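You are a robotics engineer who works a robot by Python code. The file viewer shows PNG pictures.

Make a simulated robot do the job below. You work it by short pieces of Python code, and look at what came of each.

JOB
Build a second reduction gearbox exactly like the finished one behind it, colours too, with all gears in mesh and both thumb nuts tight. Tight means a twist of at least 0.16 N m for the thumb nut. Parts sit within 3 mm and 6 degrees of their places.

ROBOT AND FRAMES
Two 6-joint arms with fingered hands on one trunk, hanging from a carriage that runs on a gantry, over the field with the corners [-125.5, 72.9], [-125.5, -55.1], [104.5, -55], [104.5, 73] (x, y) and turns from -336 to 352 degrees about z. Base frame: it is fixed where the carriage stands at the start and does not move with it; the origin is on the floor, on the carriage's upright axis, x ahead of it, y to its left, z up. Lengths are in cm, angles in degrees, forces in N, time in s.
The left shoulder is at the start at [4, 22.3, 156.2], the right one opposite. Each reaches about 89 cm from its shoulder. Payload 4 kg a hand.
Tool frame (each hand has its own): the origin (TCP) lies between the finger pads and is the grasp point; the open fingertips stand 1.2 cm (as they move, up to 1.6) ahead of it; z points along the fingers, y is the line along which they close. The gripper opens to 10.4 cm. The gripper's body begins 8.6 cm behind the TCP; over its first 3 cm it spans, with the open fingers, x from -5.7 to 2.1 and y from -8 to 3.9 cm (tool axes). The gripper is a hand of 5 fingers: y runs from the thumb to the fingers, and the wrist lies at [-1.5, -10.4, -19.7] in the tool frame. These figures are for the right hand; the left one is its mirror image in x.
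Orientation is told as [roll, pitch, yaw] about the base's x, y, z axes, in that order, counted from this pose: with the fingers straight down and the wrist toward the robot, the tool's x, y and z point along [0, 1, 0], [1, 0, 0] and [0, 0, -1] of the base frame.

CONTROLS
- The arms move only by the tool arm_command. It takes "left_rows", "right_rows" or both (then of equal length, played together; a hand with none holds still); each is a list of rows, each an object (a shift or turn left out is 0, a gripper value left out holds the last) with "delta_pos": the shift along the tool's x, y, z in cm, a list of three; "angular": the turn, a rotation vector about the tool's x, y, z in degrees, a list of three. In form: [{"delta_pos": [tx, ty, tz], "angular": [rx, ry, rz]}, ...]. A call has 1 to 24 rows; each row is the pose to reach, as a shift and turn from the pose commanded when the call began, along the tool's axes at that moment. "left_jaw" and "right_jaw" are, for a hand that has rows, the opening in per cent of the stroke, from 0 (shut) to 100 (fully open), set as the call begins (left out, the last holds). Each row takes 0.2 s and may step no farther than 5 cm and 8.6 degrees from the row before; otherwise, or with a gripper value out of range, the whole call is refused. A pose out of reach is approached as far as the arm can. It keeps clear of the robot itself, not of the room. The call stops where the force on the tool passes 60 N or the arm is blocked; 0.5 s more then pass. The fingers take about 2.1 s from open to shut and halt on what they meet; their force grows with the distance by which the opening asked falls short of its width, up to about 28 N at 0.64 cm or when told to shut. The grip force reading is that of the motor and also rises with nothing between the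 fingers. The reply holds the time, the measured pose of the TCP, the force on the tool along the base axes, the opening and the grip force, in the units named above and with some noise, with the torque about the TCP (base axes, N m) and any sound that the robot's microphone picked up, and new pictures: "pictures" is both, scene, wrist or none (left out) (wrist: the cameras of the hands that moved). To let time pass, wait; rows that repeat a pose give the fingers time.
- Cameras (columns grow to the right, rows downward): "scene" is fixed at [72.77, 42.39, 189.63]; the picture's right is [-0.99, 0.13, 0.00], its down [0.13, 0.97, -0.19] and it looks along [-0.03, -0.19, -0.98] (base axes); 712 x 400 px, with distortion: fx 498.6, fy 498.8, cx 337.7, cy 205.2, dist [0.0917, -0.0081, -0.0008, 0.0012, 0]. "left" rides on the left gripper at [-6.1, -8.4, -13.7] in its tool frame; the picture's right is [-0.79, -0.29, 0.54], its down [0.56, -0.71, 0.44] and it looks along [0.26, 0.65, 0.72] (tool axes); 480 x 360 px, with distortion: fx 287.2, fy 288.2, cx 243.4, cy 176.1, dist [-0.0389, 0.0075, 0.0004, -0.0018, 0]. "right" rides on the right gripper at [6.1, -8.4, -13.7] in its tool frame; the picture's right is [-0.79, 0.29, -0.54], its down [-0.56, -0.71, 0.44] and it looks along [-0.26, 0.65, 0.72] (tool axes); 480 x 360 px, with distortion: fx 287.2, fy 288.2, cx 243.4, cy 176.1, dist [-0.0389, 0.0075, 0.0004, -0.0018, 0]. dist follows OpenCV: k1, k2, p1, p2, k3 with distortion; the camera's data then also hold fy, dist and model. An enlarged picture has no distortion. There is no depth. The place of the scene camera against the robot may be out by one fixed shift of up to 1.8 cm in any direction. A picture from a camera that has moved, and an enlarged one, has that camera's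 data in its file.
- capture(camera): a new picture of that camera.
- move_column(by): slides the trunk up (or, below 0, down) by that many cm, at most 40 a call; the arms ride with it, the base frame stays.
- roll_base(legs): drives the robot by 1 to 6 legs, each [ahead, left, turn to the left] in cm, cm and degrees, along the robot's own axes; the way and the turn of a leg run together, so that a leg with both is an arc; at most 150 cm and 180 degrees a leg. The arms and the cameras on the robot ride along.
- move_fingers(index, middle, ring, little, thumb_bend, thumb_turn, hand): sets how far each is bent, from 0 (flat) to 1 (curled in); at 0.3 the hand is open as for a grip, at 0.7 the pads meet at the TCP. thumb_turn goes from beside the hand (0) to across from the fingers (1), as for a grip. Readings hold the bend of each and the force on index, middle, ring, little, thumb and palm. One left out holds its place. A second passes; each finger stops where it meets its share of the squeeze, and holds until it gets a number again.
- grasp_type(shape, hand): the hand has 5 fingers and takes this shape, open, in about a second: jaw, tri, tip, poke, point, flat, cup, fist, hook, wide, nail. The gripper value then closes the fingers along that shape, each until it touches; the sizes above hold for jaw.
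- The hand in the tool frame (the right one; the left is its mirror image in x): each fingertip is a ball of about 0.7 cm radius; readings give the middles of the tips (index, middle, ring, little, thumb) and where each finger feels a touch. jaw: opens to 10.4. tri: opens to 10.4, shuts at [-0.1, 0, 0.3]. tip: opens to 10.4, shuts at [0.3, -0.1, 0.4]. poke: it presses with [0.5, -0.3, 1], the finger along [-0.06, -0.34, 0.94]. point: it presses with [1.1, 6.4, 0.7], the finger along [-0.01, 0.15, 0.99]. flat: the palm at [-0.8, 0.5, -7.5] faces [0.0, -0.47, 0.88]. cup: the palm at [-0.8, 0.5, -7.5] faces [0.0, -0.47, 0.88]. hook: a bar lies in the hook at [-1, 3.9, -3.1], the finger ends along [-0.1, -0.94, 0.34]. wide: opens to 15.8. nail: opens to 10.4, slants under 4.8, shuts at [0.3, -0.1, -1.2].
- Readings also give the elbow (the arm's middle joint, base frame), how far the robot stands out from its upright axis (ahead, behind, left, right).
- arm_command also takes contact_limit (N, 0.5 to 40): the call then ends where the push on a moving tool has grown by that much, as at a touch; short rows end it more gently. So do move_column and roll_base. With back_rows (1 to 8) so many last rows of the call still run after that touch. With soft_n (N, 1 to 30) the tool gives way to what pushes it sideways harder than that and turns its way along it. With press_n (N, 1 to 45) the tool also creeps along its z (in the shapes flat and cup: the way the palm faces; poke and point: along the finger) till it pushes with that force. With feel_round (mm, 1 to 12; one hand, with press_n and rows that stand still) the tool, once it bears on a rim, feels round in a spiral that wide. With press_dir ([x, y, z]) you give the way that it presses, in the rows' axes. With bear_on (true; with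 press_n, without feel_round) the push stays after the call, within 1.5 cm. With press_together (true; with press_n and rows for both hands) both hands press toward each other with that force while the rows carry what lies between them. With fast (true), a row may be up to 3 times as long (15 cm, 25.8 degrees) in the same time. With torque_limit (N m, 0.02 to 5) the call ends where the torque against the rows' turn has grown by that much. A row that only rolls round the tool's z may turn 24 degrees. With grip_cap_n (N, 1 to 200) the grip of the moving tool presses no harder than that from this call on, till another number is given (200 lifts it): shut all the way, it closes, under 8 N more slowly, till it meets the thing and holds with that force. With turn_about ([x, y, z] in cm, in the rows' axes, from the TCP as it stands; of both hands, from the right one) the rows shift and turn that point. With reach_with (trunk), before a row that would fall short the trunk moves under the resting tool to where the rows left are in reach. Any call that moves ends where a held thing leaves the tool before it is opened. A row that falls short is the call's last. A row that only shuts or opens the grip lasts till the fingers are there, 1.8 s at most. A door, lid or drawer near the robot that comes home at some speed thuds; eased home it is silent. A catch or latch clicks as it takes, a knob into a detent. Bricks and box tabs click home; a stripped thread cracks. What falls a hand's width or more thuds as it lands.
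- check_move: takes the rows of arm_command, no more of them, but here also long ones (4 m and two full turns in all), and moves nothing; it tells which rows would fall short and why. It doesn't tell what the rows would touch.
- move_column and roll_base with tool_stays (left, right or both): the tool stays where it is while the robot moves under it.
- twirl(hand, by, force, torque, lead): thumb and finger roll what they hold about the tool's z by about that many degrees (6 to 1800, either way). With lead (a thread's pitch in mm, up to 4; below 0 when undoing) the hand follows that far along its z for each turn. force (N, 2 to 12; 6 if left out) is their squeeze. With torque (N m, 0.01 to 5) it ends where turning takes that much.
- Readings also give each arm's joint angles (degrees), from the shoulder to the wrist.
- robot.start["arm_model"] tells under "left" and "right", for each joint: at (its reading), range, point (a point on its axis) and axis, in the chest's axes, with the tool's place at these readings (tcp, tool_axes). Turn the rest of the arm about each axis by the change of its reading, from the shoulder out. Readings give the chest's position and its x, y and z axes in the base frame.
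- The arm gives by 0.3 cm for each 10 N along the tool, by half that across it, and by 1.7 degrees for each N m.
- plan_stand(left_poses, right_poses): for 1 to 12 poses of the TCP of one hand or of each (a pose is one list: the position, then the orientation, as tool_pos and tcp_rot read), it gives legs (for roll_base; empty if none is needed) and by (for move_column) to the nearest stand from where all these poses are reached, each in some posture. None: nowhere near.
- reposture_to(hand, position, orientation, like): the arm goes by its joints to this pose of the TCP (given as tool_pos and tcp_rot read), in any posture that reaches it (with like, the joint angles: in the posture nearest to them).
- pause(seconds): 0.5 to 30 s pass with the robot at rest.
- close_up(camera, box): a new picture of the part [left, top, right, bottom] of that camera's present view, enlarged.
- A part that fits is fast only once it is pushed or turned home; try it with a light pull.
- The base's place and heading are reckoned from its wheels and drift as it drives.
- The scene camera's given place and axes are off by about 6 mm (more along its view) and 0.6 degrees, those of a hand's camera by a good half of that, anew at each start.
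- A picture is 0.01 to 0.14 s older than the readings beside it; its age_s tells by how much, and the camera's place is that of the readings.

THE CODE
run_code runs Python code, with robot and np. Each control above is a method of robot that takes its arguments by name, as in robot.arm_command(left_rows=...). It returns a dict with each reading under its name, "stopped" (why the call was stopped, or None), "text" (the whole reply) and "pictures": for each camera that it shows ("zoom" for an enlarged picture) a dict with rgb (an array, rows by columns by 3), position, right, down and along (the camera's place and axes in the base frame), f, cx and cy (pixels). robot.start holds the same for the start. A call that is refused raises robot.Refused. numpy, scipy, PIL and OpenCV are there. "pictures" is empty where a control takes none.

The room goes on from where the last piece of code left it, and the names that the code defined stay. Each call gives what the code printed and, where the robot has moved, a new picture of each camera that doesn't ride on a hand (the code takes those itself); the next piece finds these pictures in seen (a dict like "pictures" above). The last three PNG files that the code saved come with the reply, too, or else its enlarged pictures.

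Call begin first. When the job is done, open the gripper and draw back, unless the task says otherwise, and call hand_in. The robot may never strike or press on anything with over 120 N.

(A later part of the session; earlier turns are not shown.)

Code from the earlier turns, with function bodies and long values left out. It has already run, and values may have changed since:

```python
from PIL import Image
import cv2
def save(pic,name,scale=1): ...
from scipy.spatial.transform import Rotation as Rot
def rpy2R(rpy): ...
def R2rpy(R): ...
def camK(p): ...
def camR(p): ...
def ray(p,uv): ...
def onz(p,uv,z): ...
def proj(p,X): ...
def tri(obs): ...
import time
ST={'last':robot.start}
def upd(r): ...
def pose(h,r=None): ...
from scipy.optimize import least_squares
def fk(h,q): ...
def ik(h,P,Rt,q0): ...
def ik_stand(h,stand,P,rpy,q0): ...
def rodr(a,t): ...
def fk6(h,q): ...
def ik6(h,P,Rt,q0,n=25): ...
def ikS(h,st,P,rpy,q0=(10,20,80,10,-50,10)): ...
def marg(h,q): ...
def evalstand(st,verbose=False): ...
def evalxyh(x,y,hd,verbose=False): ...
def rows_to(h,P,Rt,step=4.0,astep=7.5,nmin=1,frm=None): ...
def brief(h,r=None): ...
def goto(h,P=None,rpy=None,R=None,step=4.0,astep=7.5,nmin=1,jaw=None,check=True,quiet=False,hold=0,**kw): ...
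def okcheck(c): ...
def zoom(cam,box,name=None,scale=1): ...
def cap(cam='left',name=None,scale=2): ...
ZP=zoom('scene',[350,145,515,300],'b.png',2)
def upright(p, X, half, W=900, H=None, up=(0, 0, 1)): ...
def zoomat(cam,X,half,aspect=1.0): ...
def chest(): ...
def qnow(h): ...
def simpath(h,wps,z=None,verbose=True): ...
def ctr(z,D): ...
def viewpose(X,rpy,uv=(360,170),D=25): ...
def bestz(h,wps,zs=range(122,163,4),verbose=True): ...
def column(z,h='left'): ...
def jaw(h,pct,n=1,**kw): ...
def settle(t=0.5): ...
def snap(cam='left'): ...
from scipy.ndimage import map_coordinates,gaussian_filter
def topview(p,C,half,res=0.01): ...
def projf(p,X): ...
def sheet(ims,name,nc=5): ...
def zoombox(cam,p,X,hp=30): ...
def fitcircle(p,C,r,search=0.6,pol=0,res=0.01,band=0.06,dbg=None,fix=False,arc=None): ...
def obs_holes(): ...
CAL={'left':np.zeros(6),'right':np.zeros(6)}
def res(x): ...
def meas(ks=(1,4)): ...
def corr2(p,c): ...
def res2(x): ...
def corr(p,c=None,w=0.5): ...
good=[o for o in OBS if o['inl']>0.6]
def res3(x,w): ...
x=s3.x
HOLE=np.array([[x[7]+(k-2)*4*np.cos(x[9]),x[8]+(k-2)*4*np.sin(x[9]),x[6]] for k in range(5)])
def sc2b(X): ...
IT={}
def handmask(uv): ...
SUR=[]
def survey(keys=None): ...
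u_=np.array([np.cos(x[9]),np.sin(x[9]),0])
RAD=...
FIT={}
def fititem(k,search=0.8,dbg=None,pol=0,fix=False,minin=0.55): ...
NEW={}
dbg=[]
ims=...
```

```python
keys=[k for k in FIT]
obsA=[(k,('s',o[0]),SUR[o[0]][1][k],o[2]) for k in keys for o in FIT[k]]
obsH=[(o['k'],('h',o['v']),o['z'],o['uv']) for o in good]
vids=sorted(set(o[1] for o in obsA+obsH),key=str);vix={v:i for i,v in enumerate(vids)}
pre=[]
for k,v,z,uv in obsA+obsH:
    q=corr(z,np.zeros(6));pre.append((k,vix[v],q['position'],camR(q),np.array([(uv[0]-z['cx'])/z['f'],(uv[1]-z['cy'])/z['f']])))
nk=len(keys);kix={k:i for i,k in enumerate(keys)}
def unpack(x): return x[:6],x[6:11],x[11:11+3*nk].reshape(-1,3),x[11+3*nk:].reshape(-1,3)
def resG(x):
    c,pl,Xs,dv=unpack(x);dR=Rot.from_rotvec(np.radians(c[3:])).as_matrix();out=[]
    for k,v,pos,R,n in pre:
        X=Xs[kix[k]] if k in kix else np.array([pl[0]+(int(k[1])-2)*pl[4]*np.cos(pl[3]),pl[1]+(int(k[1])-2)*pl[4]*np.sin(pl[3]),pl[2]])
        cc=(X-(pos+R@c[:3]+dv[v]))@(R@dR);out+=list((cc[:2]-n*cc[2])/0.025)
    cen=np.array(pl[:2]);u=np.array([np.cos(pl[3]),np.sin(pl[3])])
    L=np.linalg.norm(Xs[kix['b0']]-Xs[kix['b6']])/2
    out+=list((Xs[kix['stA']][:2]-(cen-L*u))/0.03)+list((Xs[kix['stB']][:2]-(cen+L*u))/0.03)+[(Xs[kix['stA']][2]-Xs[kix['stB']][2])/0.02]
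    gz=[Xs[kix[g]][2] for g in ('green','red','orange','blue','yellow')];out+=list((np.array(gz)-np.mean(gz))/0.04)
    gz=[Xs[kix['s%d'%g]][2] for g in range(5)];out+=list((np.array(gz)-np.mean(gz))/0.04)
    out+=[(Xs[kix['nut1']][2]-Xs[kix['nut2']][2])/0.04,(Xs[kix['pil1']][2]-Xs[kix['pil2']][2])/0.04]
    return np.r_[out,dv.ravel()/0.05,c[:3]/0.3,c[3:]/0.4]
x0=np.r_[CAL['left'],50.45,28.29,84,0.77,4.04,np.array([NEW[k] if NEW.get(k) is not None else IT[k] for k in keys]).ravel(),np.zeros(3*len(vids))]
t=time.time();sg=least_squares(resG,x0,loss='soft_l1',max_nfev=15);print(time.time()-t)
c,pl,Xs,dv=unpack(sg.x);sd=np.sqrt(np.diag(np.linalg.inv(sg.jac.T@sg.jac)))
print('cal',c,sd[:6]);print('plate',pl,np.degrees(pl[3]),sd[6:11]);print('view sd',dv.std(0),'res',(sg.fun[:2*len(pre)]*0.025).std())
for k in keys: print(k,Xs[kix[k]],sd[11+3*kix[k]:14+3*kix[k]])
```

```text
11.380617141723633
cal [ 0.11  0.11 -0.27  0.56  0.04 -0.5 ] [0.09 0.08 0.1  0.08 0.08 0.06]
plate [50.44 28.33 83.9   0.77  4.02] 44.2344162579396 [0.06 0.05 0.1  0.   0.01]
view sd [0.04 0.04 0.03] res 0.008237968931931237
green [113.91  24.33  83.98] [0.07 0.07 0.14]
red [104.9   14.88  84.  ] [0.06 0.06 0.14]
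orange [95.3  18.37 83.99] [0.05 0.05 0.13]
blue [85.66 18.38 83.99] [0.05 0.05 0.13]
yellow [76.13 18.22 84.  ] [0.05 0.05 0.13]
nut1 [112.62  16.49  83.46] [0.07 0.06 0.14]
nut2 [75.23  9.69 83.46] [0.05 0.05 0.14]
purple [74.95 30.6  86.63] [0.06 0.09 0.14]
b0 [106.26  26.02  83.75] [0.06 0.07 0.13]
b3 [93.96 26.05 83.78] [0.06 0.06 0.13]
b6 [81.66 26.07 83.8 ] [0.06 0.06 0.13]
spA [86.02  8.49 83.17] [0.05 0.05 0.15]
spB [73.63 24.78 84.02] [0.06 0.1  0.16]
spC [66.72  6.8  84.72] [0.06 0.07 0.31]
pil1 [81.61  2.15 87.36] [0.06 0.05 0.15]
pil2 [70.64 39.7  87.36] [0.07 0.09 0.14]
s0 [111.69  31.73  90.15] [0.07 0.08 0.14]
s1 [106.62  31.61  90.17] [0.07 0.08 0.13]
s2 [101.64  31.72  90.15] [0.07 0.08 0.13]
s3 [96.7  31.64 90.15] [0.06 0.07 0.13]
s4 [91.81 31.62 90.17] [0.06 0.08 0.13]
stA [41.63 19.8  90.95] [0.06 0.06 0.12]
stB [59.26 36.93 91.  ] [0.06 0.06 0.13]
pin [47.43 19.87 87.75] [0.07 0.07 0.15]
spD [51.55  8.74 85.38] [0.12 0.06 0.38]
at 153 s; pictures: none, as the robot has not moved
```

```python
CAL['left']=c.copy()
for k in keys: IT[k]=Xs[kix[k]].copy()
PL=pl.copy();U=np.array([np.cos(pl[3]),np.sin(pl[3]),0]);Vv=np.array([-U[1],U[0],0])
HOLE=np.array([np.r_[pl[:2],pl[2]]+(k-2)*4.03*U for k in range(5)]);print(HOLE)
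goto('left',[53,27,96],[0,0,130]);goto('left',[53,27,86.2],[0,0,130]);r=settle();print(r['left_fingertips'])
r=goto('left',[53,27,84.2],[0,0,130],step=0.1,contact_limit=2.0);print(r['text'])
r=settle();brief('left')
```

```text
[[44.67 22.71 83.9 ]
 [47.55 25.52 83.9 ]
 [50.44 28.33 83.9 ]
 [53.33 31.14 83.9 ]
 [56.22 33.95 83.9 ]]
left pos [52.69, 26.91, 96.25] rot [-0.3, 0.1, 130.3] F [0.1, 0.6, -0.4] w 1.5 g 0.1 ff [0.0, 0.0, 0.0, 0.1, 0.1, 0.1] stop None
left pos [52.85, 26.77, 86.19] rot [0.1, 0.0, 129.8] F [-0.4, 0.0, 0.9] w 1.5 g 0.1 ff [0.1, 0.1, 0.0, 0.0, 0.1, 0.1] stop None
[[-0.77, 1.58, 0.43], [1.01, 1.54, 0.47], [2.69, -0.62, -5.46], [4.23, -1.02, -6.19], [0.01, -1.58, 0.24]]
left pos [53.22, 27.09, 85.29] rot [0.1, 0.0, 129.8] F [0.4, -0.1, 1.3] w 1.51 g 0.0 ff [0.1, 0.0, 0.0, 0.0, 1.2, 0.0] stop stopped in row 14 (left hand): the force on the tool changed by as much as was asked; the commanded pose now lies on the row's line, as far along as the tool got
time: 158.7
left_tool_pos: [53.22, 27.09, 85.29]
left_tcp_rot: [0.1, 0.0, 129.8]
left_force: [0.4, -0.1, 1.3]
left_ft_torque: [-0.02, -0.01, 0.02]
left_width: 1.51
left_grasp_force: 0.0
left_shape: tri
left_bend: [0.64, 0.64, 0.95, 0.96, 0.64, 1.0]
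left_finger forces: [0.1, 0.0, 0.0, 0.0, 1.2, 0.0]
left_fingertips: [[-0.77, 1.58, 0.43], [1.01, 1.54, 0.47], [2.69, -0.62, -5.46], [4.23, -1.02, -6.19], [0.01, -1.58, 0.24]]
left_touch: [-, -, -, -, [-0.38, -1.9, 1.19]]
left_joint angles: [13.6, 28.2, 0.0, 29.2, -10.9, -25.8, 70.7]
left_elbow: [68.19, -6.11, 122.82]
right_tool_pos: [146.81, -13.11, 111.44]
right_tcp_rot: [0.2, -0.2, 65.6]
right_force: [-0.4, -0.1, -0.3]
right_ft_torque: [0.01, -0.03, 0.0]
right_width: 10.36
right_grasp_force: 0.1
right_shape: jaw
right_bend: [0.3, 0.3, 0.3, 0.3, 0.3, 0.98]
right_finger forces: [0.0, 0.0, 0.0, 0.0, 0.1, 0.0]
right_fingertips: [[1.09, 5.84, 0.32], [-1.04, 5.79, 0.51], [-3.06, 5.9, 0.05], [-5.53, 5.55, -1.81], [0.04, -5.9, 0.28]]
right_joint angles: [-16.2, 33.5, 0.0, 129.4, 20.4, -72.3, 21.6]
right_elbow: [134.85, -52.66, 123.38]
left joints allow a turn about the tool's z of: [20.0, -20.0]
trunk travel left (down, up): [-68.9, 11.1]
robot x, y, heading: [97.6, -34.84, 66.0]
stands out: [47.6, 9.4, 71.5, 48.8]
chest position: [97.53, -34.86, 151.57]
chest axes: [[0.411, 0.9116, 0.0], [-0.9116, 0.411, 0.0], [0.0, 0.0, 1.0]]
stopped in row 14 (left hand): the force on the tool changed by as much as was asked; the commanded pose now lies on the row's line, as far along as the tool got
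left pos [53.22, 27.09, 85.29] rot [0.1, 0.0, 129.8] F [0.45, -0.65, 1.21] w 1.51 g 0.0 ff [0.0, 0.1, 0.0, 0.1, 1.0, 0.0] stop None
at 159 s; pictures: scene
```

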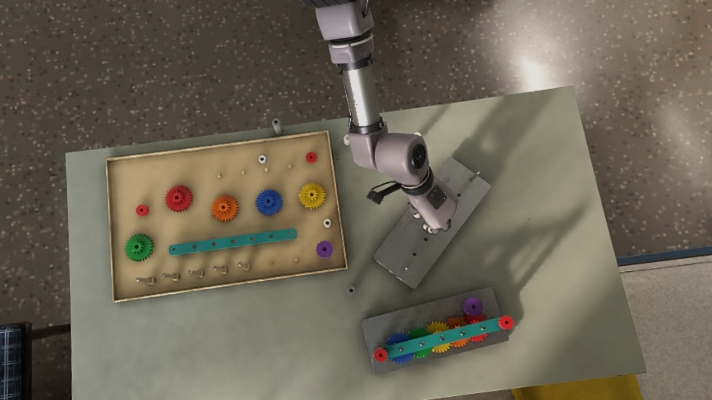

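```python
goto('left',[53,27,97],[0,0,130])
sg=least_squares(lambda x:np.r_[resG(x),(x[8]-84.04)/0.03],sg.x,loss='soft_l1',max_nfev=10)
c,pl,Xs,dv=unpack(sg.x);print(c,pl)
CAL['left']=c.copy()
for k in keys: IT[k]=Xs[kix[k]].copy()
PL=pl.copy();U=np.array([np.cos(pl[3]),np.sin(pl[3]),0]);Vv=np.array([-U[1],U[0],0])
HOLE=np.array([np.r_[pl[:2],pl[2]]+(k-2)*4.03*U for k in range(5)]);print(HOLE)
for k in keys: print(k,IT[k],end='; ')
column(144)
goto('left',[60,24,99],[0,0,110])
r=upd(robot.move_fingers(ring=0.25,little=0.25,hand='left'));print(r['left_shape'],r['left_fingertips'],r['left_bend'],r['left_width'])
r=settle(1);print(r['left_fingertips']);p=snap();save(p,'a.png',2)
z=zoomat('scene',[60,24,99],10);save(z,'b.png')
```

```text
left pos [53.16, 26.87, 97.2] rot [-0.2, -0.2, 130.2] F [0.4, 0.0, 0.0] w 1.5 g 0.2 ff [0.0, 0.0, 0.0, 0.0, 0.1, 0.0] stop None
[ 0.09  0.16 -0.3   0.64  0.   -0.56] [50.46 28.29 84.03  0.77  4.01]
[[44.69 22.66 84.03]
 [47.58 25.47 84.03]
 [50.46 28.29 84.03]
 [53.35 31.1  84.03]
 [56.24 33.91 84.03]]
green [113.91  24.36  84.  ]; red [104.89  14.89  84.01]; orange [95.28 18.38 84.  ]; blue [85.64 18.38 84.  ]; yellow [76.11 18.22 84.01]; nut1 [112.63  16.51  83.43]; nut2 [75.21  9.69 83.43]; purple [74.93 30.6  86.66]; b0 [106.24  26.03  83.8 ]; b3 [93.94 26.05 83.82]; b6 [81.64 26.07 83.83]; spA [86.    8.49 83.17]; spB [73.6  24.78 84.04]; spC [66.71  6.77 84.76]; pil1 [81.6   2.12 87.44]; pil2 [70.62 39.65 87.44]; s0 [111.67  31.73  90.21]; s1 [106.6   31.61  90.22]; s2 [101.61  31.71  90.2 ]; s3 [96.67 31.64 90.2 ]; s4 [91.78 31.61 90.22]; stA [41.66 19.74 91.05]; stB [59.27 36.89 91.05]; pin [47.45 19.81 87.84]; spD [51.56  8.72 85.45]; left pos [59.89, 24.03, 98.86] rot [0.2, 0.0, 110.0] F [0.3, -0.6, -0.1] w 1.5 g 0.1 ff [0.0, 0.0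, 0.1, 0.0, 0.0, 0.1] stop None
fingers [[-0.77, 1.58, 0.43], [1.01, 1.54, 0.47], [2.75, 0.68, -2.51], [4.39, 0.15, -3.64], [0.01, -1.58, 0.24]] [0.64, 0.64, 0.77, 0.79, 0.64, 1.0] 1.65
[[-0.77, 1.58, 0.43], [1.01, 1.54, 0.47], [2.92, 3.37, -0.94], [4.82, 1.98, -2.3], [0.01, -1.58, 0.24]]
at 165 s; pictures: scene, a.png, b.png
```

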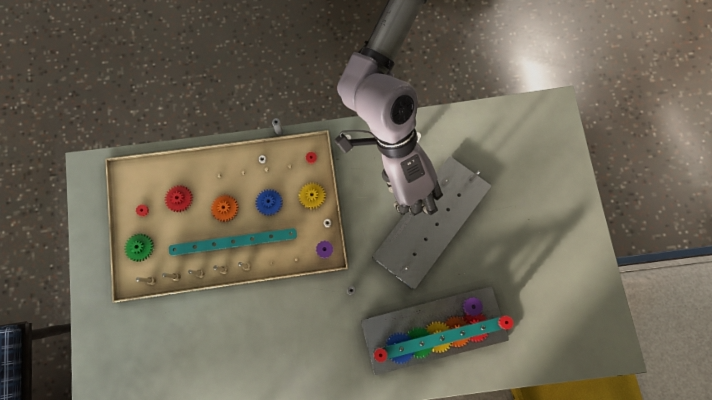

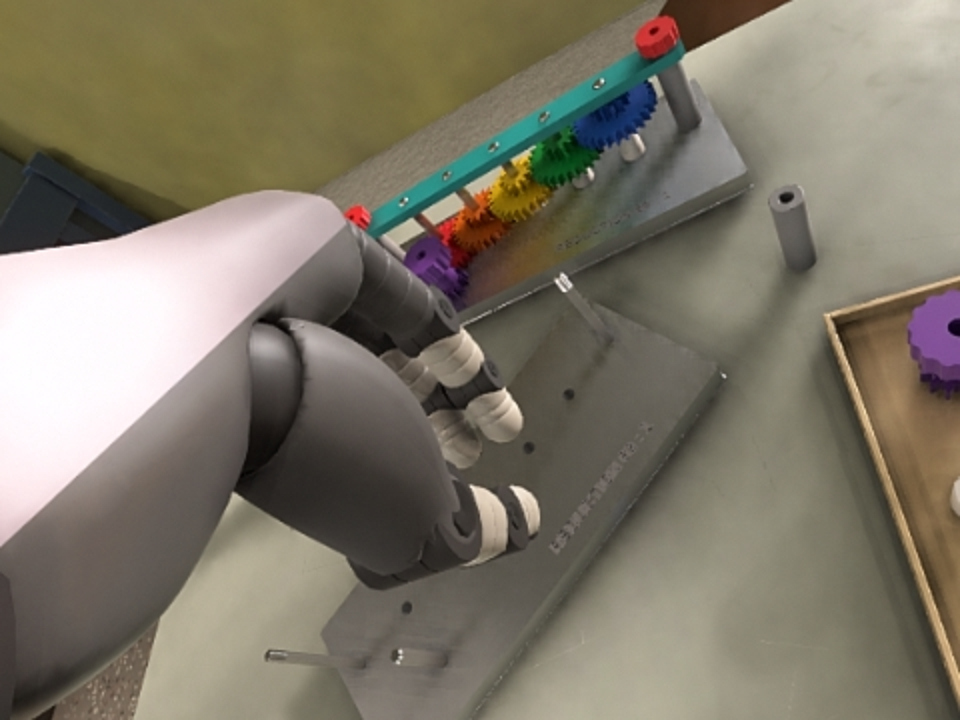

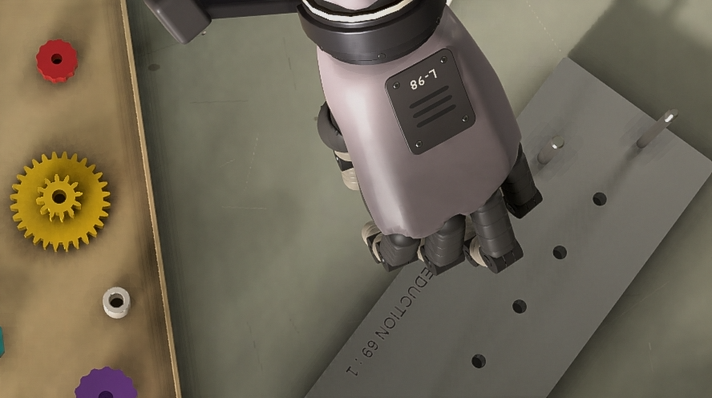

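```python
CMD={}
def cmdpose(h):
    if CMD.get(h) is None: CMD[h]=pose(h)
    return CMD[h]
def blend(h,g=0.35):
    p,R=pose(h);pc,Rc=CMD[h]
    if np.linalg.norm(p-pc)>0.6 or Rot.from_matrix(Rc.T@R).magnitude()>0.03: CMD[h]=(p,R);return
    CMD[h]=(pc+g*(p-pc),Rc@Rot.from_rotvec(g*Rot.from_matrix(Rc.T@R).as_rotvec()).as_matrix())
def goto(h,P=None,rpy=None,R=None,step=4.0,astep=7.5,nmin=1,jaw=None,check=True,quiet=False,hold=0,g=0.35,**kw):
    p0,R0_=cmdpose(h)
    P=p0 if P is None else np.array(P,float)
    Rt=R if R is not None else (R0_ if rpy is None else rpy2R(rpy))
    for it in range(8):
        pc,Rc=cmdpose(h)
        rows=rows_to(h,P,Rt,step,astep,nmin,frm=(pc,Rc))
        more=len(rows)>24; rows=rows[:24]
        if check:
            c=robot.check_move(**{h+'_rows':rows})
            if not okcheck(c): raise RuntimeError('check: '+c['text'])
        if hold and not more: rows=(rows+[rows[-1]]*hold)[:24]
        a={h+'_rows':rows}
        if jaw is not None: a[h+'_jaw']=float(jaw)
        r=upd(robot.arm_command(**a,**kw))
        if r['stopped'] or any(k in kw for k in ('press_n','soft_n')): CMD[h]=None
        else:
            CMD[h]=(pc+Rc@np.array(rows[-1]['delta_pos']),Rc@Rot.from_rotvec(np.radians(rows[-1]['angular'])).as_matrix());blend(h,g)
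        if r['stopped'] or not more: break
    if not quiet: brief(h)
    extra(r)
    return r
def extra(r):
    for k in r:
        if 'sound' in k or 'heard' in k or 'microphone' in k: print('!!',k,r[k])
def rel(d,h='left',**kw):
    kw.setdefault('g',0);kw.setdefault('check',False)
    return goto(h,cmdpose(h)[0]+np.array(d,float),**kw)
def column(z,h='left'):
    dz=z-chest()[3]
    if abs(dz)>0.8:
        r=upd(robot.move_column(by=float(dz),tool_stays=h));CMD['left']=CMD['right']=None
        if r['stopped']: print('column',r['stopped'])
def tcp_for(X,rpy,off): return np.array(X,float)-rpy2R(rpy)@np.array(off,float)
def look(X,hp=30,cam='left'):
    p=corr(snap());z=zoombox(cam,p,X,hp);return corr(z)
def totool(q,X): return q['Rt'].T@(np.array(X)-q['tcp'])
def toworld(q,x): return q['tcp']+q['Rt']@np.array(x,float)
r=upd(robot.grasp_type(shape='tri',hand='left'));jaw('left',30)
rp=[0,0,80];P=tcp_for(IT['s4'],rp,[0.17,0.15,2.5])
print(bestz('left',[([80,28,98],[0,0,90]),(P,rp),(P-[0,0,4],rp)],range(132,157,4)))
goto('left',[80,28,98],[0,0,90]);goto('left',P+[0,0,3],rp);goto('left',P,rp);settle()
q=look(IT['s4'],40);dbg=[];W,rr,inl=fitcircle(q,IT['s4'],0.28,search=0.4,dbg=dbg);print(W,rr,inl,totool(q,W));save(q,'a.png',2);sheet(dbg,'b.png')
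```

```text
[(-200, 132), (-200, 136), (-200, 140), (26.3, 144), (26.1, 148), (25.8, 152), (6.8, 156)]
(26.3, 144)
left pos [79.99, 28.06, 98.36] rot [0.2, 0.4, 89.8] F [0.2, 0.1, 0.1] w 3.09 g 0.1 ff [0.0, 0.1, 0.0, 0.0, 0.0, 0.0] stop None
left pos [92.19, 30.95, 95.9] rot [0.2, -0.1, 79.9] F [0.4, 0.2, -0.9] w 3.09 g 0.0 ff [0.0, 0.1, 0.0, 0.0, 0.0, 0.1] stop None
left pos [92.15, 31.24, 92.87] rot [0.1, -0.1, 79.9] F [-0.1, 0.7, -0.3] w 3.09 g 0.2 ff [0.0, 0.0, 0.0, 0.1, 0.1, 0.0] stop None
[91.8  31.68 90.22] 0.27073703354202777 0.89 [0.45 0.28 2.63]
at 172 s; pictures: scene, a.png, b.png
```

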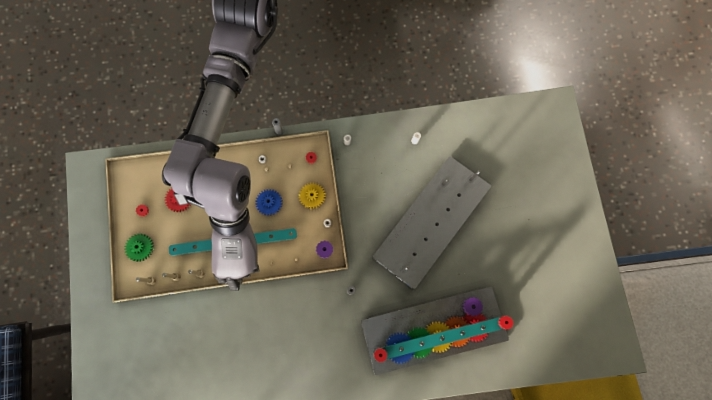

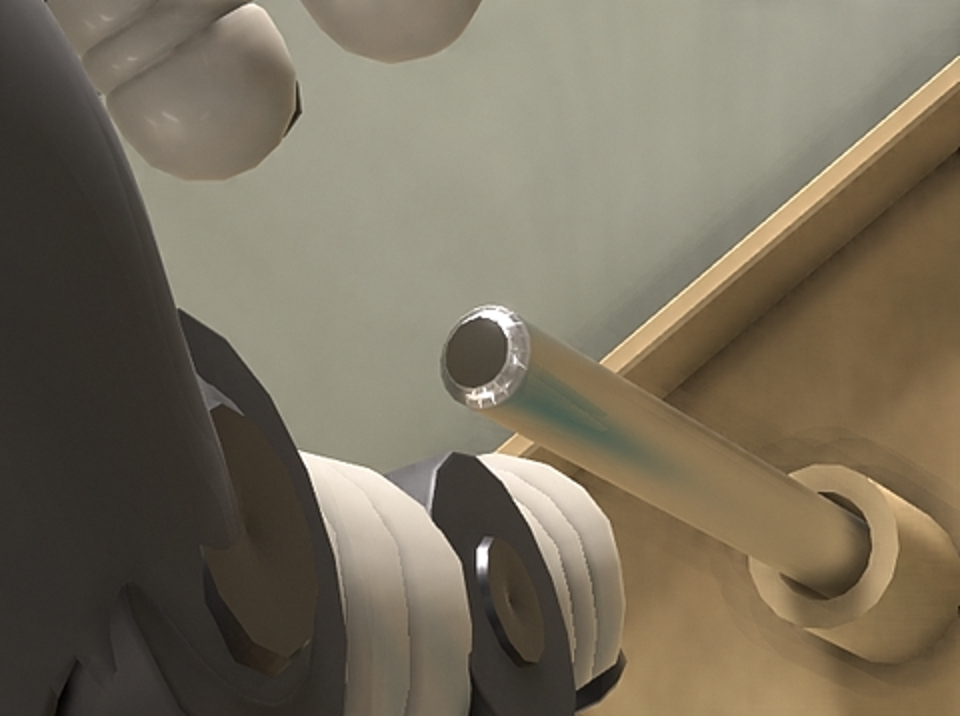

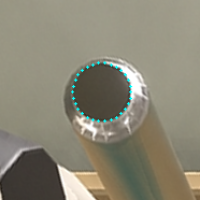

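```python
def relt(d,h='left',**kw): return rel(cmdpose(h)[1]@np.array(d,float),h,**kw)
def servo(X,r_,off,n=3,tol=0.07,search=0.5,hp=34,dbg=None,fix=False,pol=0):
    for i in range(n):
        settle();q=look(X,hp);W,rr,inl=fitcircle(q,X,r_,search=search,dbg=dbg,fix=fix,pol=pol);t=totool(q,W);e=t[:2]-np.array(off[:2])
        print(' servo',W,'r %.2f'%rr,inl,'tool',t)
        if inl<0.4: raise RuntimeError('bad fit')
        if np.linalg.norm(e)<tol or i==n-1: return W,t
        relt([e[0],e[1],0],quiet=True)
W,t=servo(IT['s4'],0.27,[0.17,0.15])
relt([0,0,t[2]+1.5],step=1.0,contact_limit=4);settle()
p=snap();save(p,'a.png',2)
r=jaw('left',0,grip_cap_n=12);r=settle(1);print(r['text'])
p=snap();save(p,'b.png',2);q=look(IT['s4']-[0,0,3.5],60);save(q,'c.png',2)
```

```text
servo [91.8  31.68 90.22] r 0.27 0.89 tool [0.45 0.28 2.63]
 servo [91.78 31.59 90.22] r 0.27 0.94 tool [ 0.15 -0.04  2.6 ]
 servo [91.74 31.63 90.22] r 0.27 0.88 tool [0.19 0.2  2.54]
left pos [91.74, 31.31, 88.57] rot [0.1, -0.1, 79.9] F [-1.6, 0.8, 0.3] w 3.09 g 0.1 ff [0.1, 0.0, 0.0, 0.0, 0.0, 0.0] stop None
time: 180.4
left_tool_pos: [91.74, 31.31, 88.58]
left_tcp_rot: [0.1, -0.2, 79.9]
left_force: [1.0, 0.1, 0.6]
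left_mean force: [0.08, 0.11, -0.06]
left_ft_torque: [-0.01, 0.01, -0.03]
left_width: 0.01
left_grasp_force: 8.6
left_shape: tri
left_bend: [0.71, 0.7, 1.0, 1.0, 0.69, 1.0]
left_finger forces: [4.8, 6.6, 0.0, 0.1, 5.9, 0.1]
left_fingertips: [[-0.51, 0.09, 0.25], [0.92, 0.75, 0.33], [2.73, -0.52, -6.54], [4.26, -0.77, -6.96], [0.07, -0.72, 0.34]]
left_touch: [[-0.06, 0.13, 0.21], [0.6, 0.42, 0.4], -, -, [0.26, -0.17, 0.28]]
left_joint angles: [16.9, 3.5, 0.0, 69.7, -6.8, -50.6, 16.8]
left_elbow: [82.23, -9.46, 111.9]
right_tool_pos: [146.81, -13.2, 103.99]
right_tcp_rot: [0.2, -0.2, 65.6]
right_force: [-0.4, -0.3, -0.4]
right_mean force: [0.15, -0.07, 0.06]
right_ft_torque: [0.01, 0.03, 0.04]
right_width: 10.36
right_grasp_force: 0.1
right_shape: jaw
right_bend: [0.3, 0.3, 0.3, 0.3, 0.3, 0.98]
right_finger forces: [0.0, 0.1, 0.1, 0.1, 0.1, 0.0]
right_fingertips: [[1.09, 5.84, 0.32], [-1.04, 5.79, 0.51], [-3.06, 5.9, 0.05], [-5.53, 5.55, -1.81], [0.04, -5.9, 0.28]]
right_joint angles: [-16.1, 33.5, 0.0, 129.4, 20.5, -72.4, 21.7]
right_elbow: [134.61, -52.98, 115.49]
trunk travel left (down, up): [-61.4, 18.6]
robot x, y, heading: [97.6, -34.84, 66.0]
stands out: [62.5, 9.4, 39.2, 48.9]
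chest position: [97.55, -34.86, 143.89]
chest axes: [[0.411, 0.9116, 0.0], [-0.9116, 0.411, 0.0], [0.0, 0.0, 1.0]]
at 180 s; pictures: scene, a.png, b.png, c.png
```

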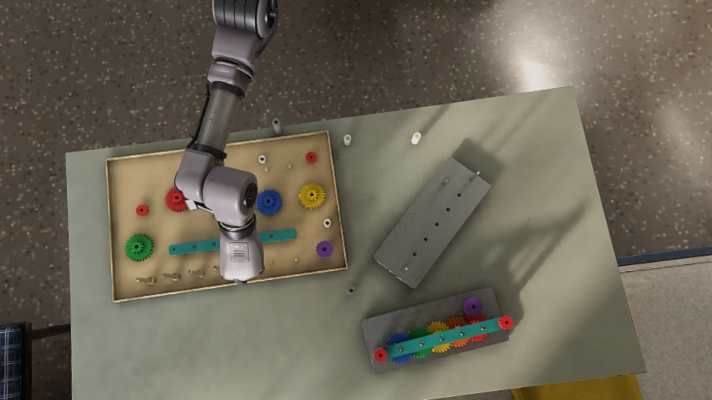

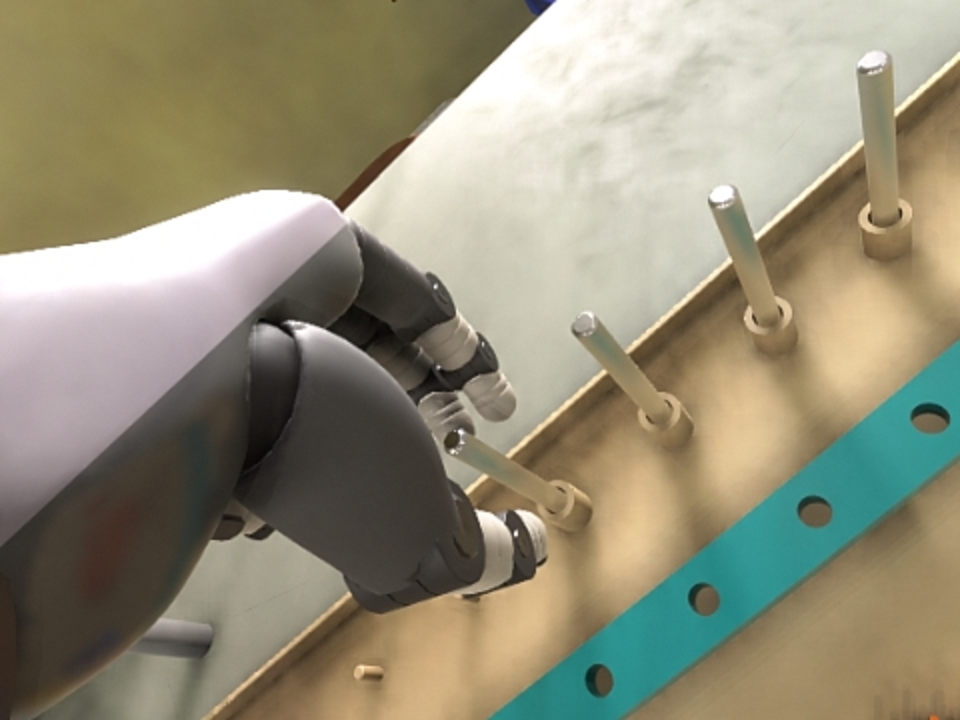

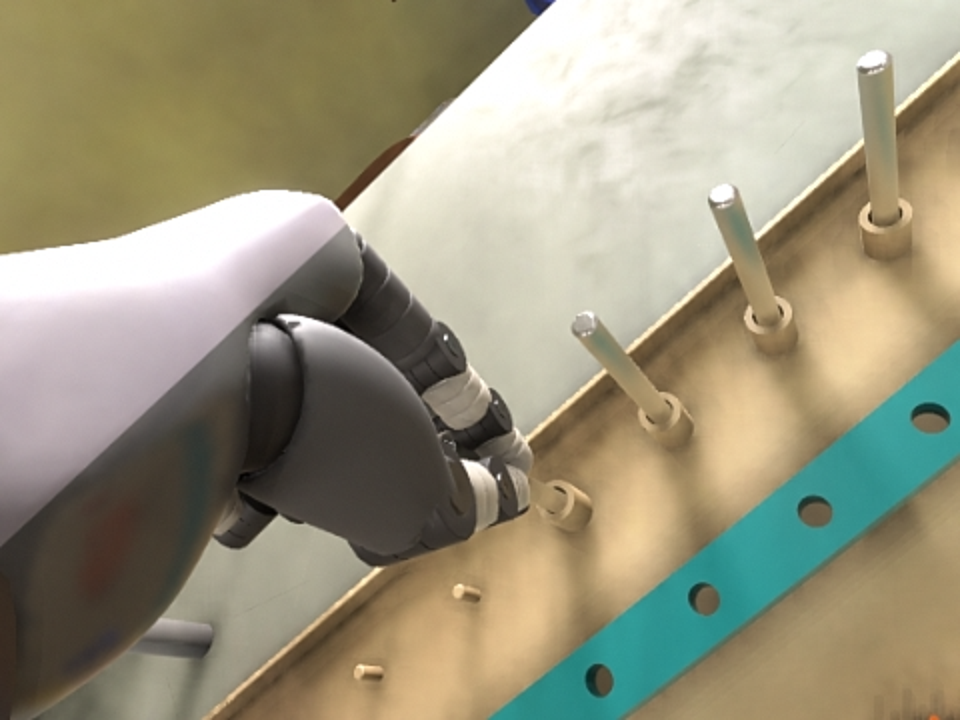

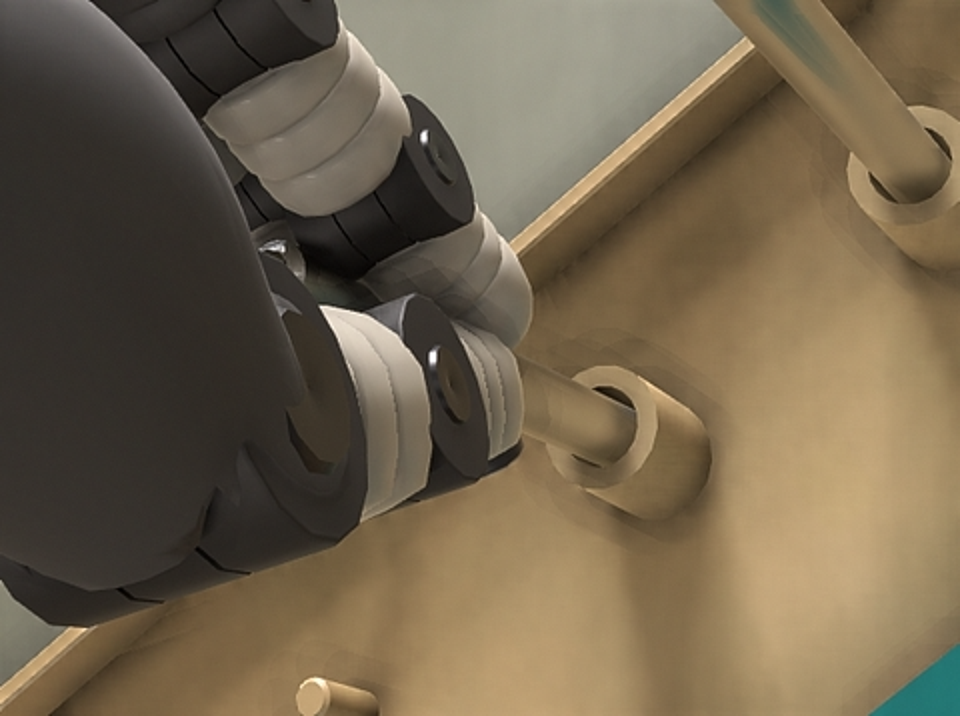

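```python
def hand(h='left'):
    r=ST['last'];print('tips',r[h+'_fingertips'][:2],r[h+'_fingertips'][4],'touch',r.get(h+'_touch'),'ff',r[h+'_finger forces'],'F',r.get(h+'_mean force',r[h+'_force']))
zpick=pose('left')[0][2]
rel([0,0,2.5],step=0.4);hand();rel([0,0,3],step=1);settle();hand()
q=look(toworld(corr(snap()),[0.3,0.17,4]),34);save(q,'a.png',2)
Q1=q
```

```text
left pos [91.73, 31.45, 90.99] rot [0.1, -0.2, 79.9] F [0.4, 0.0, -0.5] w 0.01 g 8.3 ff [4.4, 7.3, 0.0, 0.1, 6.0, 0.1] stop None
tips [[-0.51, 0.09, 0.25], [0.92, 0.75, 0.33]] [0.01, -0.86, 0.2] touch [[-0.12, 0.17, 0.34], [0.62, 0.38, 0.39], None, None, [0.21, -0.19, 0.32]] ff [4.4, 7.3, 0.0, 0.1, 6.0, 0.1] F [0.4, 0.0, -0.5]
left pos [91.69, 31.57, 94.28] rot [0.1, -0.2, 79.9] F [0.3, 0.3, -0.4] w 0.01 g 8.4 ff [3.4, 7.1, 0.0, 0.0, 6.0, 0.1] stop None
tips [[-0.51, 0.09, 0.25], [0.92, 0.75, 0.33]] [-0.02, -0.74, 0.2] touch [[-0.14, 0.24, 0.33], [0.6, 0.41, 0.44], None, None, [0.17, -0.12, 0.38]] ff [3.4, 7.2, 0.0, 0.0, 6.0, 0.0] F [0.12, -0.08, -0.63]
at 184 s; pictures: scene, a.png
```

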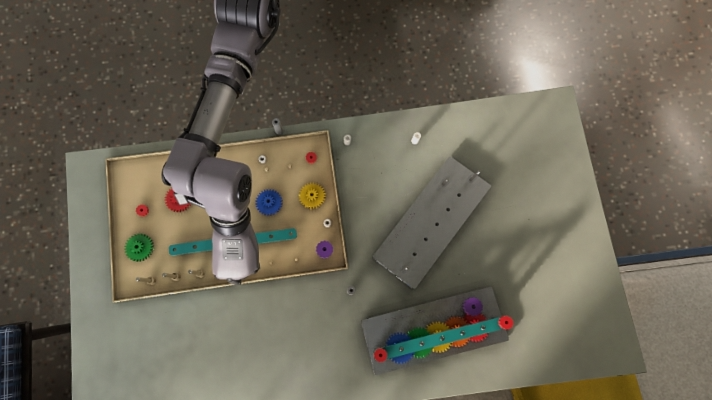

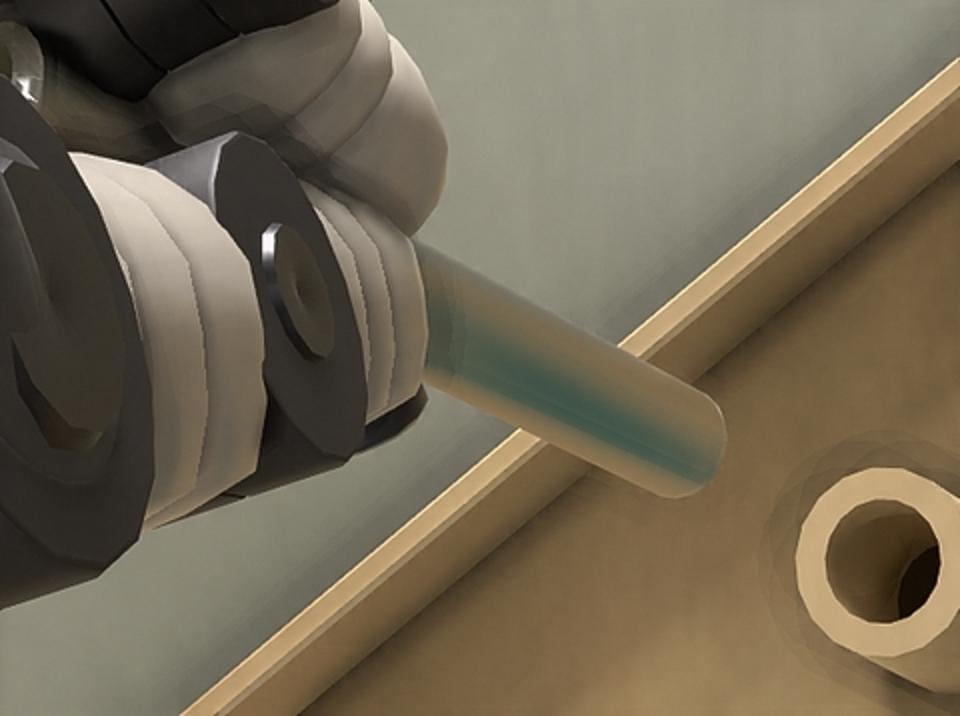

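```python
rp=[0,0,122];P=tcp_for(HOLE[0],rp,[0.3,0.17,6.3+1.2])
wps=[([88,27,100],[0,0,80]),([66,26,100],[0,0,110]),(np.r_[P[:2],100],rp),(P,rp),(P-[0,0,3],rp)]
print(bestz('left',wps,range(140,157,2)));simpath('left',wps,148)
rel([0,0,5]);column(149)
for P_,r_ in wps[:4]: goto('left',P_,r_,step=3)
settle();hand()
q=look(HOLE[0]+[0,0,1.5],34);save(q,'a.png',2)
```

```text
[(-100.0, 140), (-100.0, 142), (-100.0, 144), (-100.0, 146), (25.4, 148), (28.1, 150), (24.2, 152), (19.0, 154), (-2.5, 156)]
(28.1, 150)
[ 88.  27. 100.] [0, 0, 80] [  7.   8.  96.  -2. -67.  16.] 0.0
[ 66.  26. 100.] [0, 0, 110] [ -9.  37.  98.   6. -65.  57.] 0.0
[ 45.04  22.67 100.  ] [0, 0, 122] [-41.  70.  86.  20. -35.  93.] 0.0
[45.04 22.67 91.53] [0, 0, 122] [-18.  48.  68.  16. -35.  66.] 0.0
[45.04 22.67 88.53] [0, 0, 122] [-12.  43.  60.  14. -31.  61.] 0.0
left pos [91.91, 31.46, 99.19] rot [0.1, -0.2, 79.9] F [0.1, -0.3, -0.2] w 0.01 g 8.0 ff [3.0, 8.2, 0.0, 0.1, 7.0, 0.0] stop None
left pos [87.9, 27.09, 100.02] rot [-0.3, 0.1, 79.9] F [-0.2, 0.1, -0.4] w 0.01 g 8.3 ff [5.3, 11.0, 0.0, 0.0, 9.2, 0.0] stop None
left pos [66.06, 25.78, 99.94] rot [-0.2, 0.0, 110.2] F [0.5, 0.0, -1.3] w 0.01 g 8.8 ff [4.8, 9.4, 0.0, 0.1, 6.8, 0.1] stop None
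left pos [44.97, 22.75, 99.97] rot [-0.2, 0.1, 121.8] F [0.3, -0.5, -0.8] w 0.01 g 8.6 ff [4.5, 9.1, 0.0, 0.1, 6.5, 0.1] stop None
left pos [45.24, 22.72, 91.73] rot [0.2, 0.1, 122.2] F [0.2, -0.3, -0.5] w 0.01 g 8.5 ff [7.7, 9.2, 0.0, 0.0, 9.5, 0.0] stop None
tips [[-0.53, -0.02, 0.31], [1.03, 0.71, 0.37]] [-0.03, -0.64, 0.18] touch [[-0.25, 0.11, 0.47], [0.62, 0.39, 0.4], None, None, [-0.01, -0.2, 0.22]] ff [7.3, 8.3, 0.1, 0.1, 6.7, 0.0] F [-0.05, -0.09, -0.08]
at 192 s; pictures: scene, a.png
```

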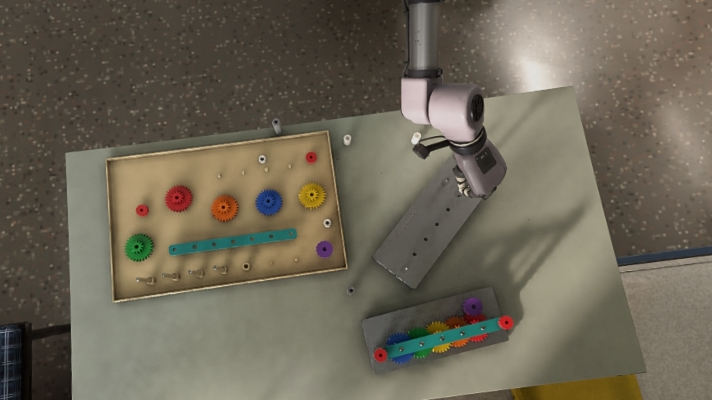

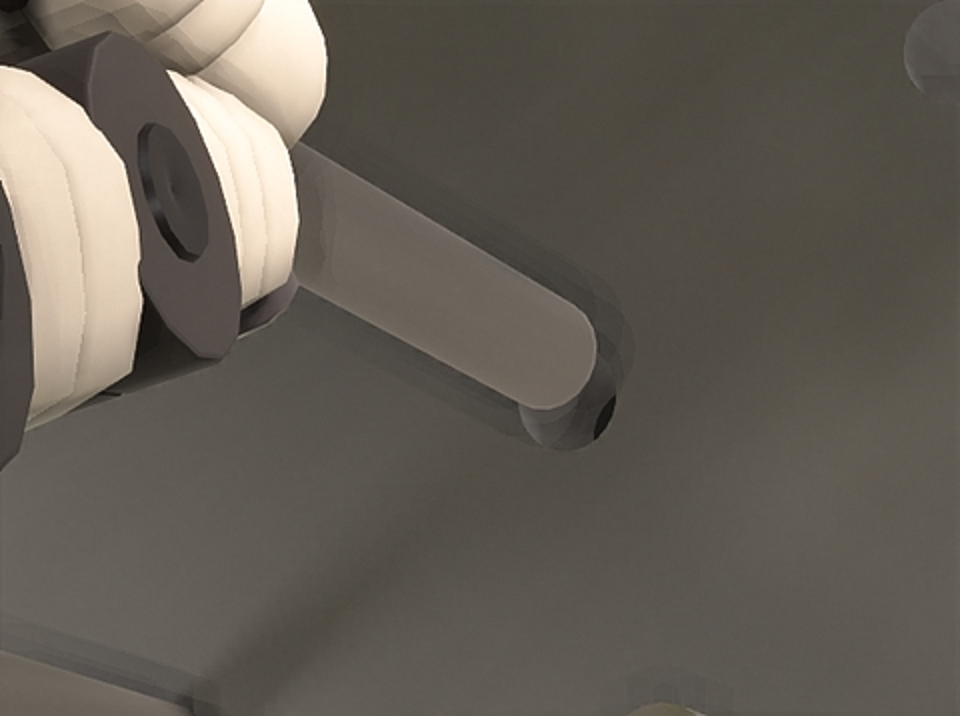

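```python
def cyl_sil(q,A,B,r,t0=0.0,t1=1.0,n=24,endarc=True,toparc=False):
    # silhouette samples (pixels) and outward normals of cylinder A(top)->B(bottom), world coords
    a=(B-A)/np.linalg.norm(B-A);w=q['position']-A;w=w-(w@a)*a;D=np.linalg.norm(w);w/=D;s=np.cross(a,w)
    ph=np.arccos(min(r/D,0.999));pts=[];out=[]
    for sg_ in (1,-1):
        nn=np.cos(ph)*w+sg_*np.sin(ph)*s
        for t in np.linspace(t0,t1,n): pts.append(A+(B-A)*t+r*nn);out.append((nn,a))
    if endarc:
        for t in np.linspace(-ph,ph,n+2)[1:-1]:
            nn=np.cos(t)*w+np.sin(t)*s;pts.append(B+r*nn);out.append((nn,np.cross(a,nn)))
    if toparc:
        for t in np.linspace(ph,2*np.pi-ph,n+2)[1:-1]:
            nn=np.cos(t)*w+np.sin(t)*s;pts.append(A+r*nn);out.append((nn,np.cross(a,nn)))
    pts=np.array(pts);uv=projf(q,pts);tg=projf(q,pts+0.01*np.array([o[1] for o in out]))-uv;tg/=np.linalg.norm(tg,axis=1)[:,None]
    return uv,np.c_[-tg[:,1],tg[:,0]]
def edgefit(q,model,x0,prior,bands=(25,10,4,3),scale=1.0,draw=None):
    G=np.stack([gaussian_filter(q['rgb'][...,k].astype(float),0.9) for k in range(3)],-1);x=np.array(x0,float);H,W=G.shape[:2]
    for b in bands:
        uv,nr=model(x);ds=np.arange(-b,b+.01,0.25)
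        xs=uv[:,0,None]+nr[:,0,None]*ds;ys=uv[:,1,None]+nr[:,1,None]*ds
        prof=np.stack([map_coordinates(G[...,j],[ys,xs],order=1,mode='nearest') for j in range(3)],-1)
        d=np.linalg.norm(np.gradient(prof,axis=1),axis=-1)*np.exp(-0.5*(ds/b)**2);j=d.argmax(1)
        E=uv+nr*ds[j][:,None];ok=(uv[:,0]>2)&(uv[:,0]<W-2)&(uv[:,1]>2)&(uv[:,1]<H-2)
        f=lambda v:np.r_[(((model(v)[0]-E)*nr).sum(1))[ok]/scale,(v-np.array(x0))/np.array(prior)]
        s=least_squares(f,x,loss='cauchy',f_scale=max(1,b/5));x=s.x
    inl=float((np.abs(s.fun[:ok.sum()])<1.2).mean())
    if draw:
        I=cv2.resize(np.ascontiguousarray(q['rgb']),None,fx=2,fy=2,interpolation=cv2.INTER_CUBIC)
        for u in model(x)[0]: cv2.circle(I,(int(round(u[0]*2+.5)),int(round(u[1]*2+.5))),1,(0,255,255),-1)
        if isinstance(draw,str): Image.fromarray(I).save(draw)
        else: draw.append(I)
    return x,round(inl,2)
def globalinit(q,model,x0,idx,rng_=0.8,st=0.04):
    G=np.stack([gaussian_filter(q['rgb'][...,k].astype(float),1.5) for k in range(3)],-1);GY,GX=np.gradient(G,axis=(0,1));best=(-1,None)
    x0=np.array(x0,float);uv0,nr=model(x0);J=[]
    for i in idx: xx=x0.copy();xx[i]+=0.1;J.append((model(xx)[0]-uv0)/0.1)
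    H,W=G.shape[:2]
    for a in np.arange(-rng_,rng_+.001,st):
        for b in np.arange(-rng_,rng_+.001,st):
            uv=uv0+a*J[0]+b*J[1];u=np.clip(uv[:,0].round().astype(int),0,W-1);v=np.clip(uv[:,1].round().astype(int),0,H-1)
            sc=np.minimum(np.linalg.norm(GX[v,u]*nr[:,:1]+GY[v,u]*nr[:,1:],axis=1),4).sum()
            if sc>best[0]: best=(sc,a,b)
    x0[idx[0]]+=best[1];x0[idx[1]]+=best[2];return x0
def fitshaft(q,zb=6.17,top=(0.25,0.12),draw='a.png'):
    model=lambda v:cyl_sil(q,toworld(q,[v[0],v[1],0.35]),toworld(q,[v[2],v[3],zb]),v[4],0.42,0.98)
    x0=globalinit(q,model,[top[0],top[1],top[0],top[1],0.39],(2,3),1.0)
    x,inl=edgefit(q,model,x0,[0.03,0.03,1,1,0.05],bands=(8,4,3),draw=draw)
    print('shaft top',x[:2],'bottom',x[2:4],'r %.3f'%x[4],'tilt deg',np.degrees((x[2:4]-x[:2])/(zb-0.35)),inl);return x
fitshaft(Q1,draw='b.png');xs=fitshaft(q)
```

```text
shaft top [0.27 0.12] bottom [-0.1  -0.07] r 0.393 tilt deg [-3.56 -1.87] 0.92
shaft top [0.16 0.13] bottom [-0.01 -0.08] r 0.400 tilt deg [-1.66 -2.03] 0.97
at 192 s; pictures: b.png, a.png
```

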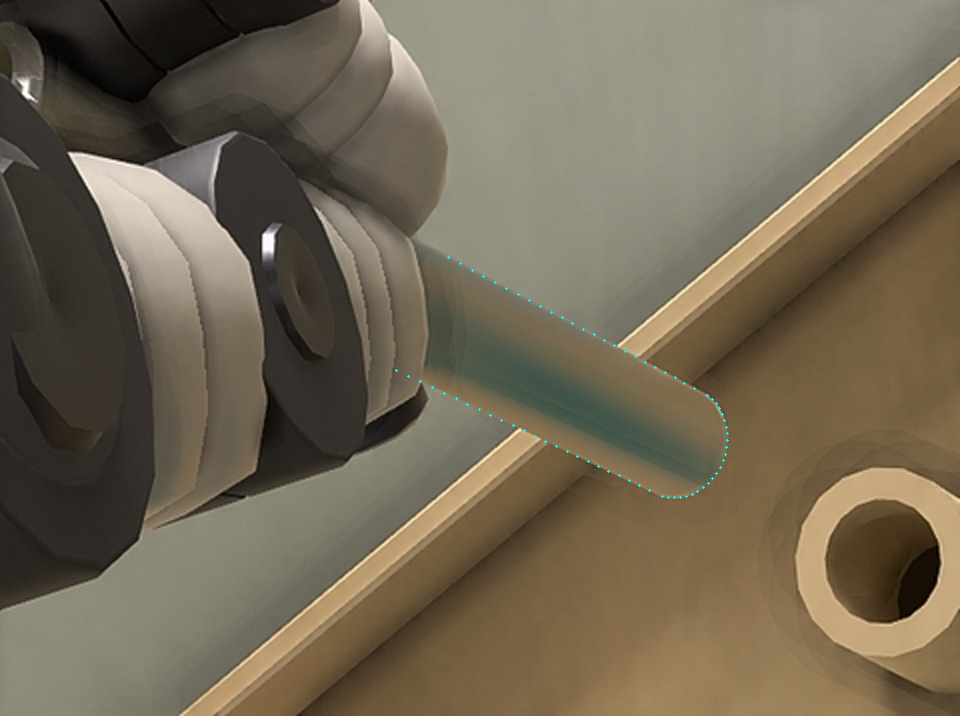

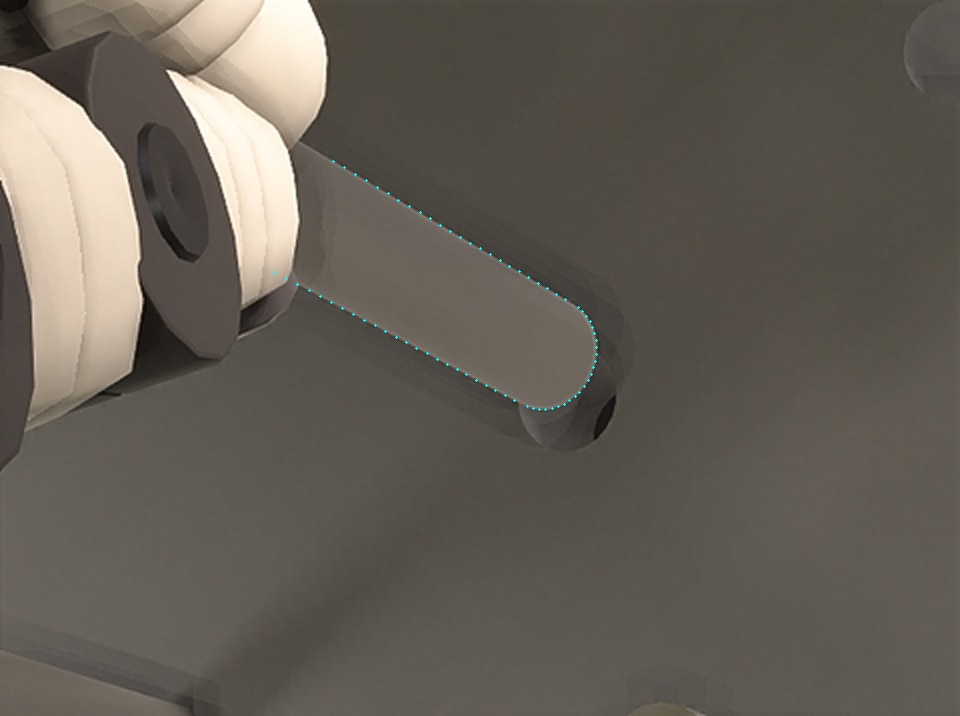

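```python
def holefix(ks,dbg=None):
    offs=[]
    for k in ks:
        q=look(HOLE[k]);W,rr,inl=fitcircle(q,HOLE[k],0.41,search=0.35,fix=True,dbg=dbg)
        if inl>0.55: offs.append(W-HOLE[k])
    print(' holefix',np.array(offs)[:,:2].ravel());return np.mean(offs,0)
def shaft_align(k,refs,zb=6.17,n=3,tol=0.05,top=(0.18,0.12)):
    for i in range(n):
        settle();off=holefix(refs);q0=corr(snap());q=look(toworld(q0,[0.1,0.1,4.8]),30);xs=fitshaft(q,zb,top)
        B=toworld(q,[xs[2],xs[3],zb]);e=(HOLE[k]+off-B);print(' err',e)
        if np.linalg.norm(e[:2])<tol or i==n-1: return e,xs
        rel([e[0],e[1],max(min(e[2]+0.55,0),-1.0)],quiet=True)
e,xs=shaft_align(0,(1,2))
r=rel([0,0,e[2]-0.5],step=0.08,contact_limit=1.5);settle();hand()
q=look(HOLE[0]+[0,0,1.5],30);save(q,'b.png',2)
```

```text
holefix [-0.03  0.05 -0.04  0.03]
shaft top [0.16 0.13] bottom [-0.   -0.08] r 0.400 tilt deg [-1.64 -2.05] 0.97
 err [-0.57 -0.02 -1.54]
 holefix [-0.02 -0.02 -0.05 -0.04]
shaft top [0.16 0.13] bottom [-0.   -0.08] r 0.399 tilt deg [-1.64 -2.07] 0.97
 err [ 0.16 -0.08 -0.59]
 holefix [0.01 0.07 0.   0.05]
shaft top [0.17 0.13] bottom [-0.   -0.08] r 0.400 tilt deg [-1.65 -2.06] 0.97
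 err [ 0.    0.11 -0.47]
left pos [44.61, 22.65, 89.58] rot [0.2, 0.0, 122.3] F [0.4, 0.2, 0.1] w 0.01 g 7.9 ff [8.5, 8.7, 0.0, 0.0, 6.5, 0.1] stop None
tips [[-0.53, -0.02, 0.31], [1.03, 0.71, 0.37]] [-0.03, -0.64, 0.18] touch [[-0.23, 0.15, 0.65], [0.61, 0.55, 0.4], None, None, [0.01, -0.21, 0.15]] ff [8.4, 8.7, 0.1, 0.1, 6.6, 0.0] F [0.28, 0.4, 0.04]
at 198 s; pictures: scene, a.png, b.png
```

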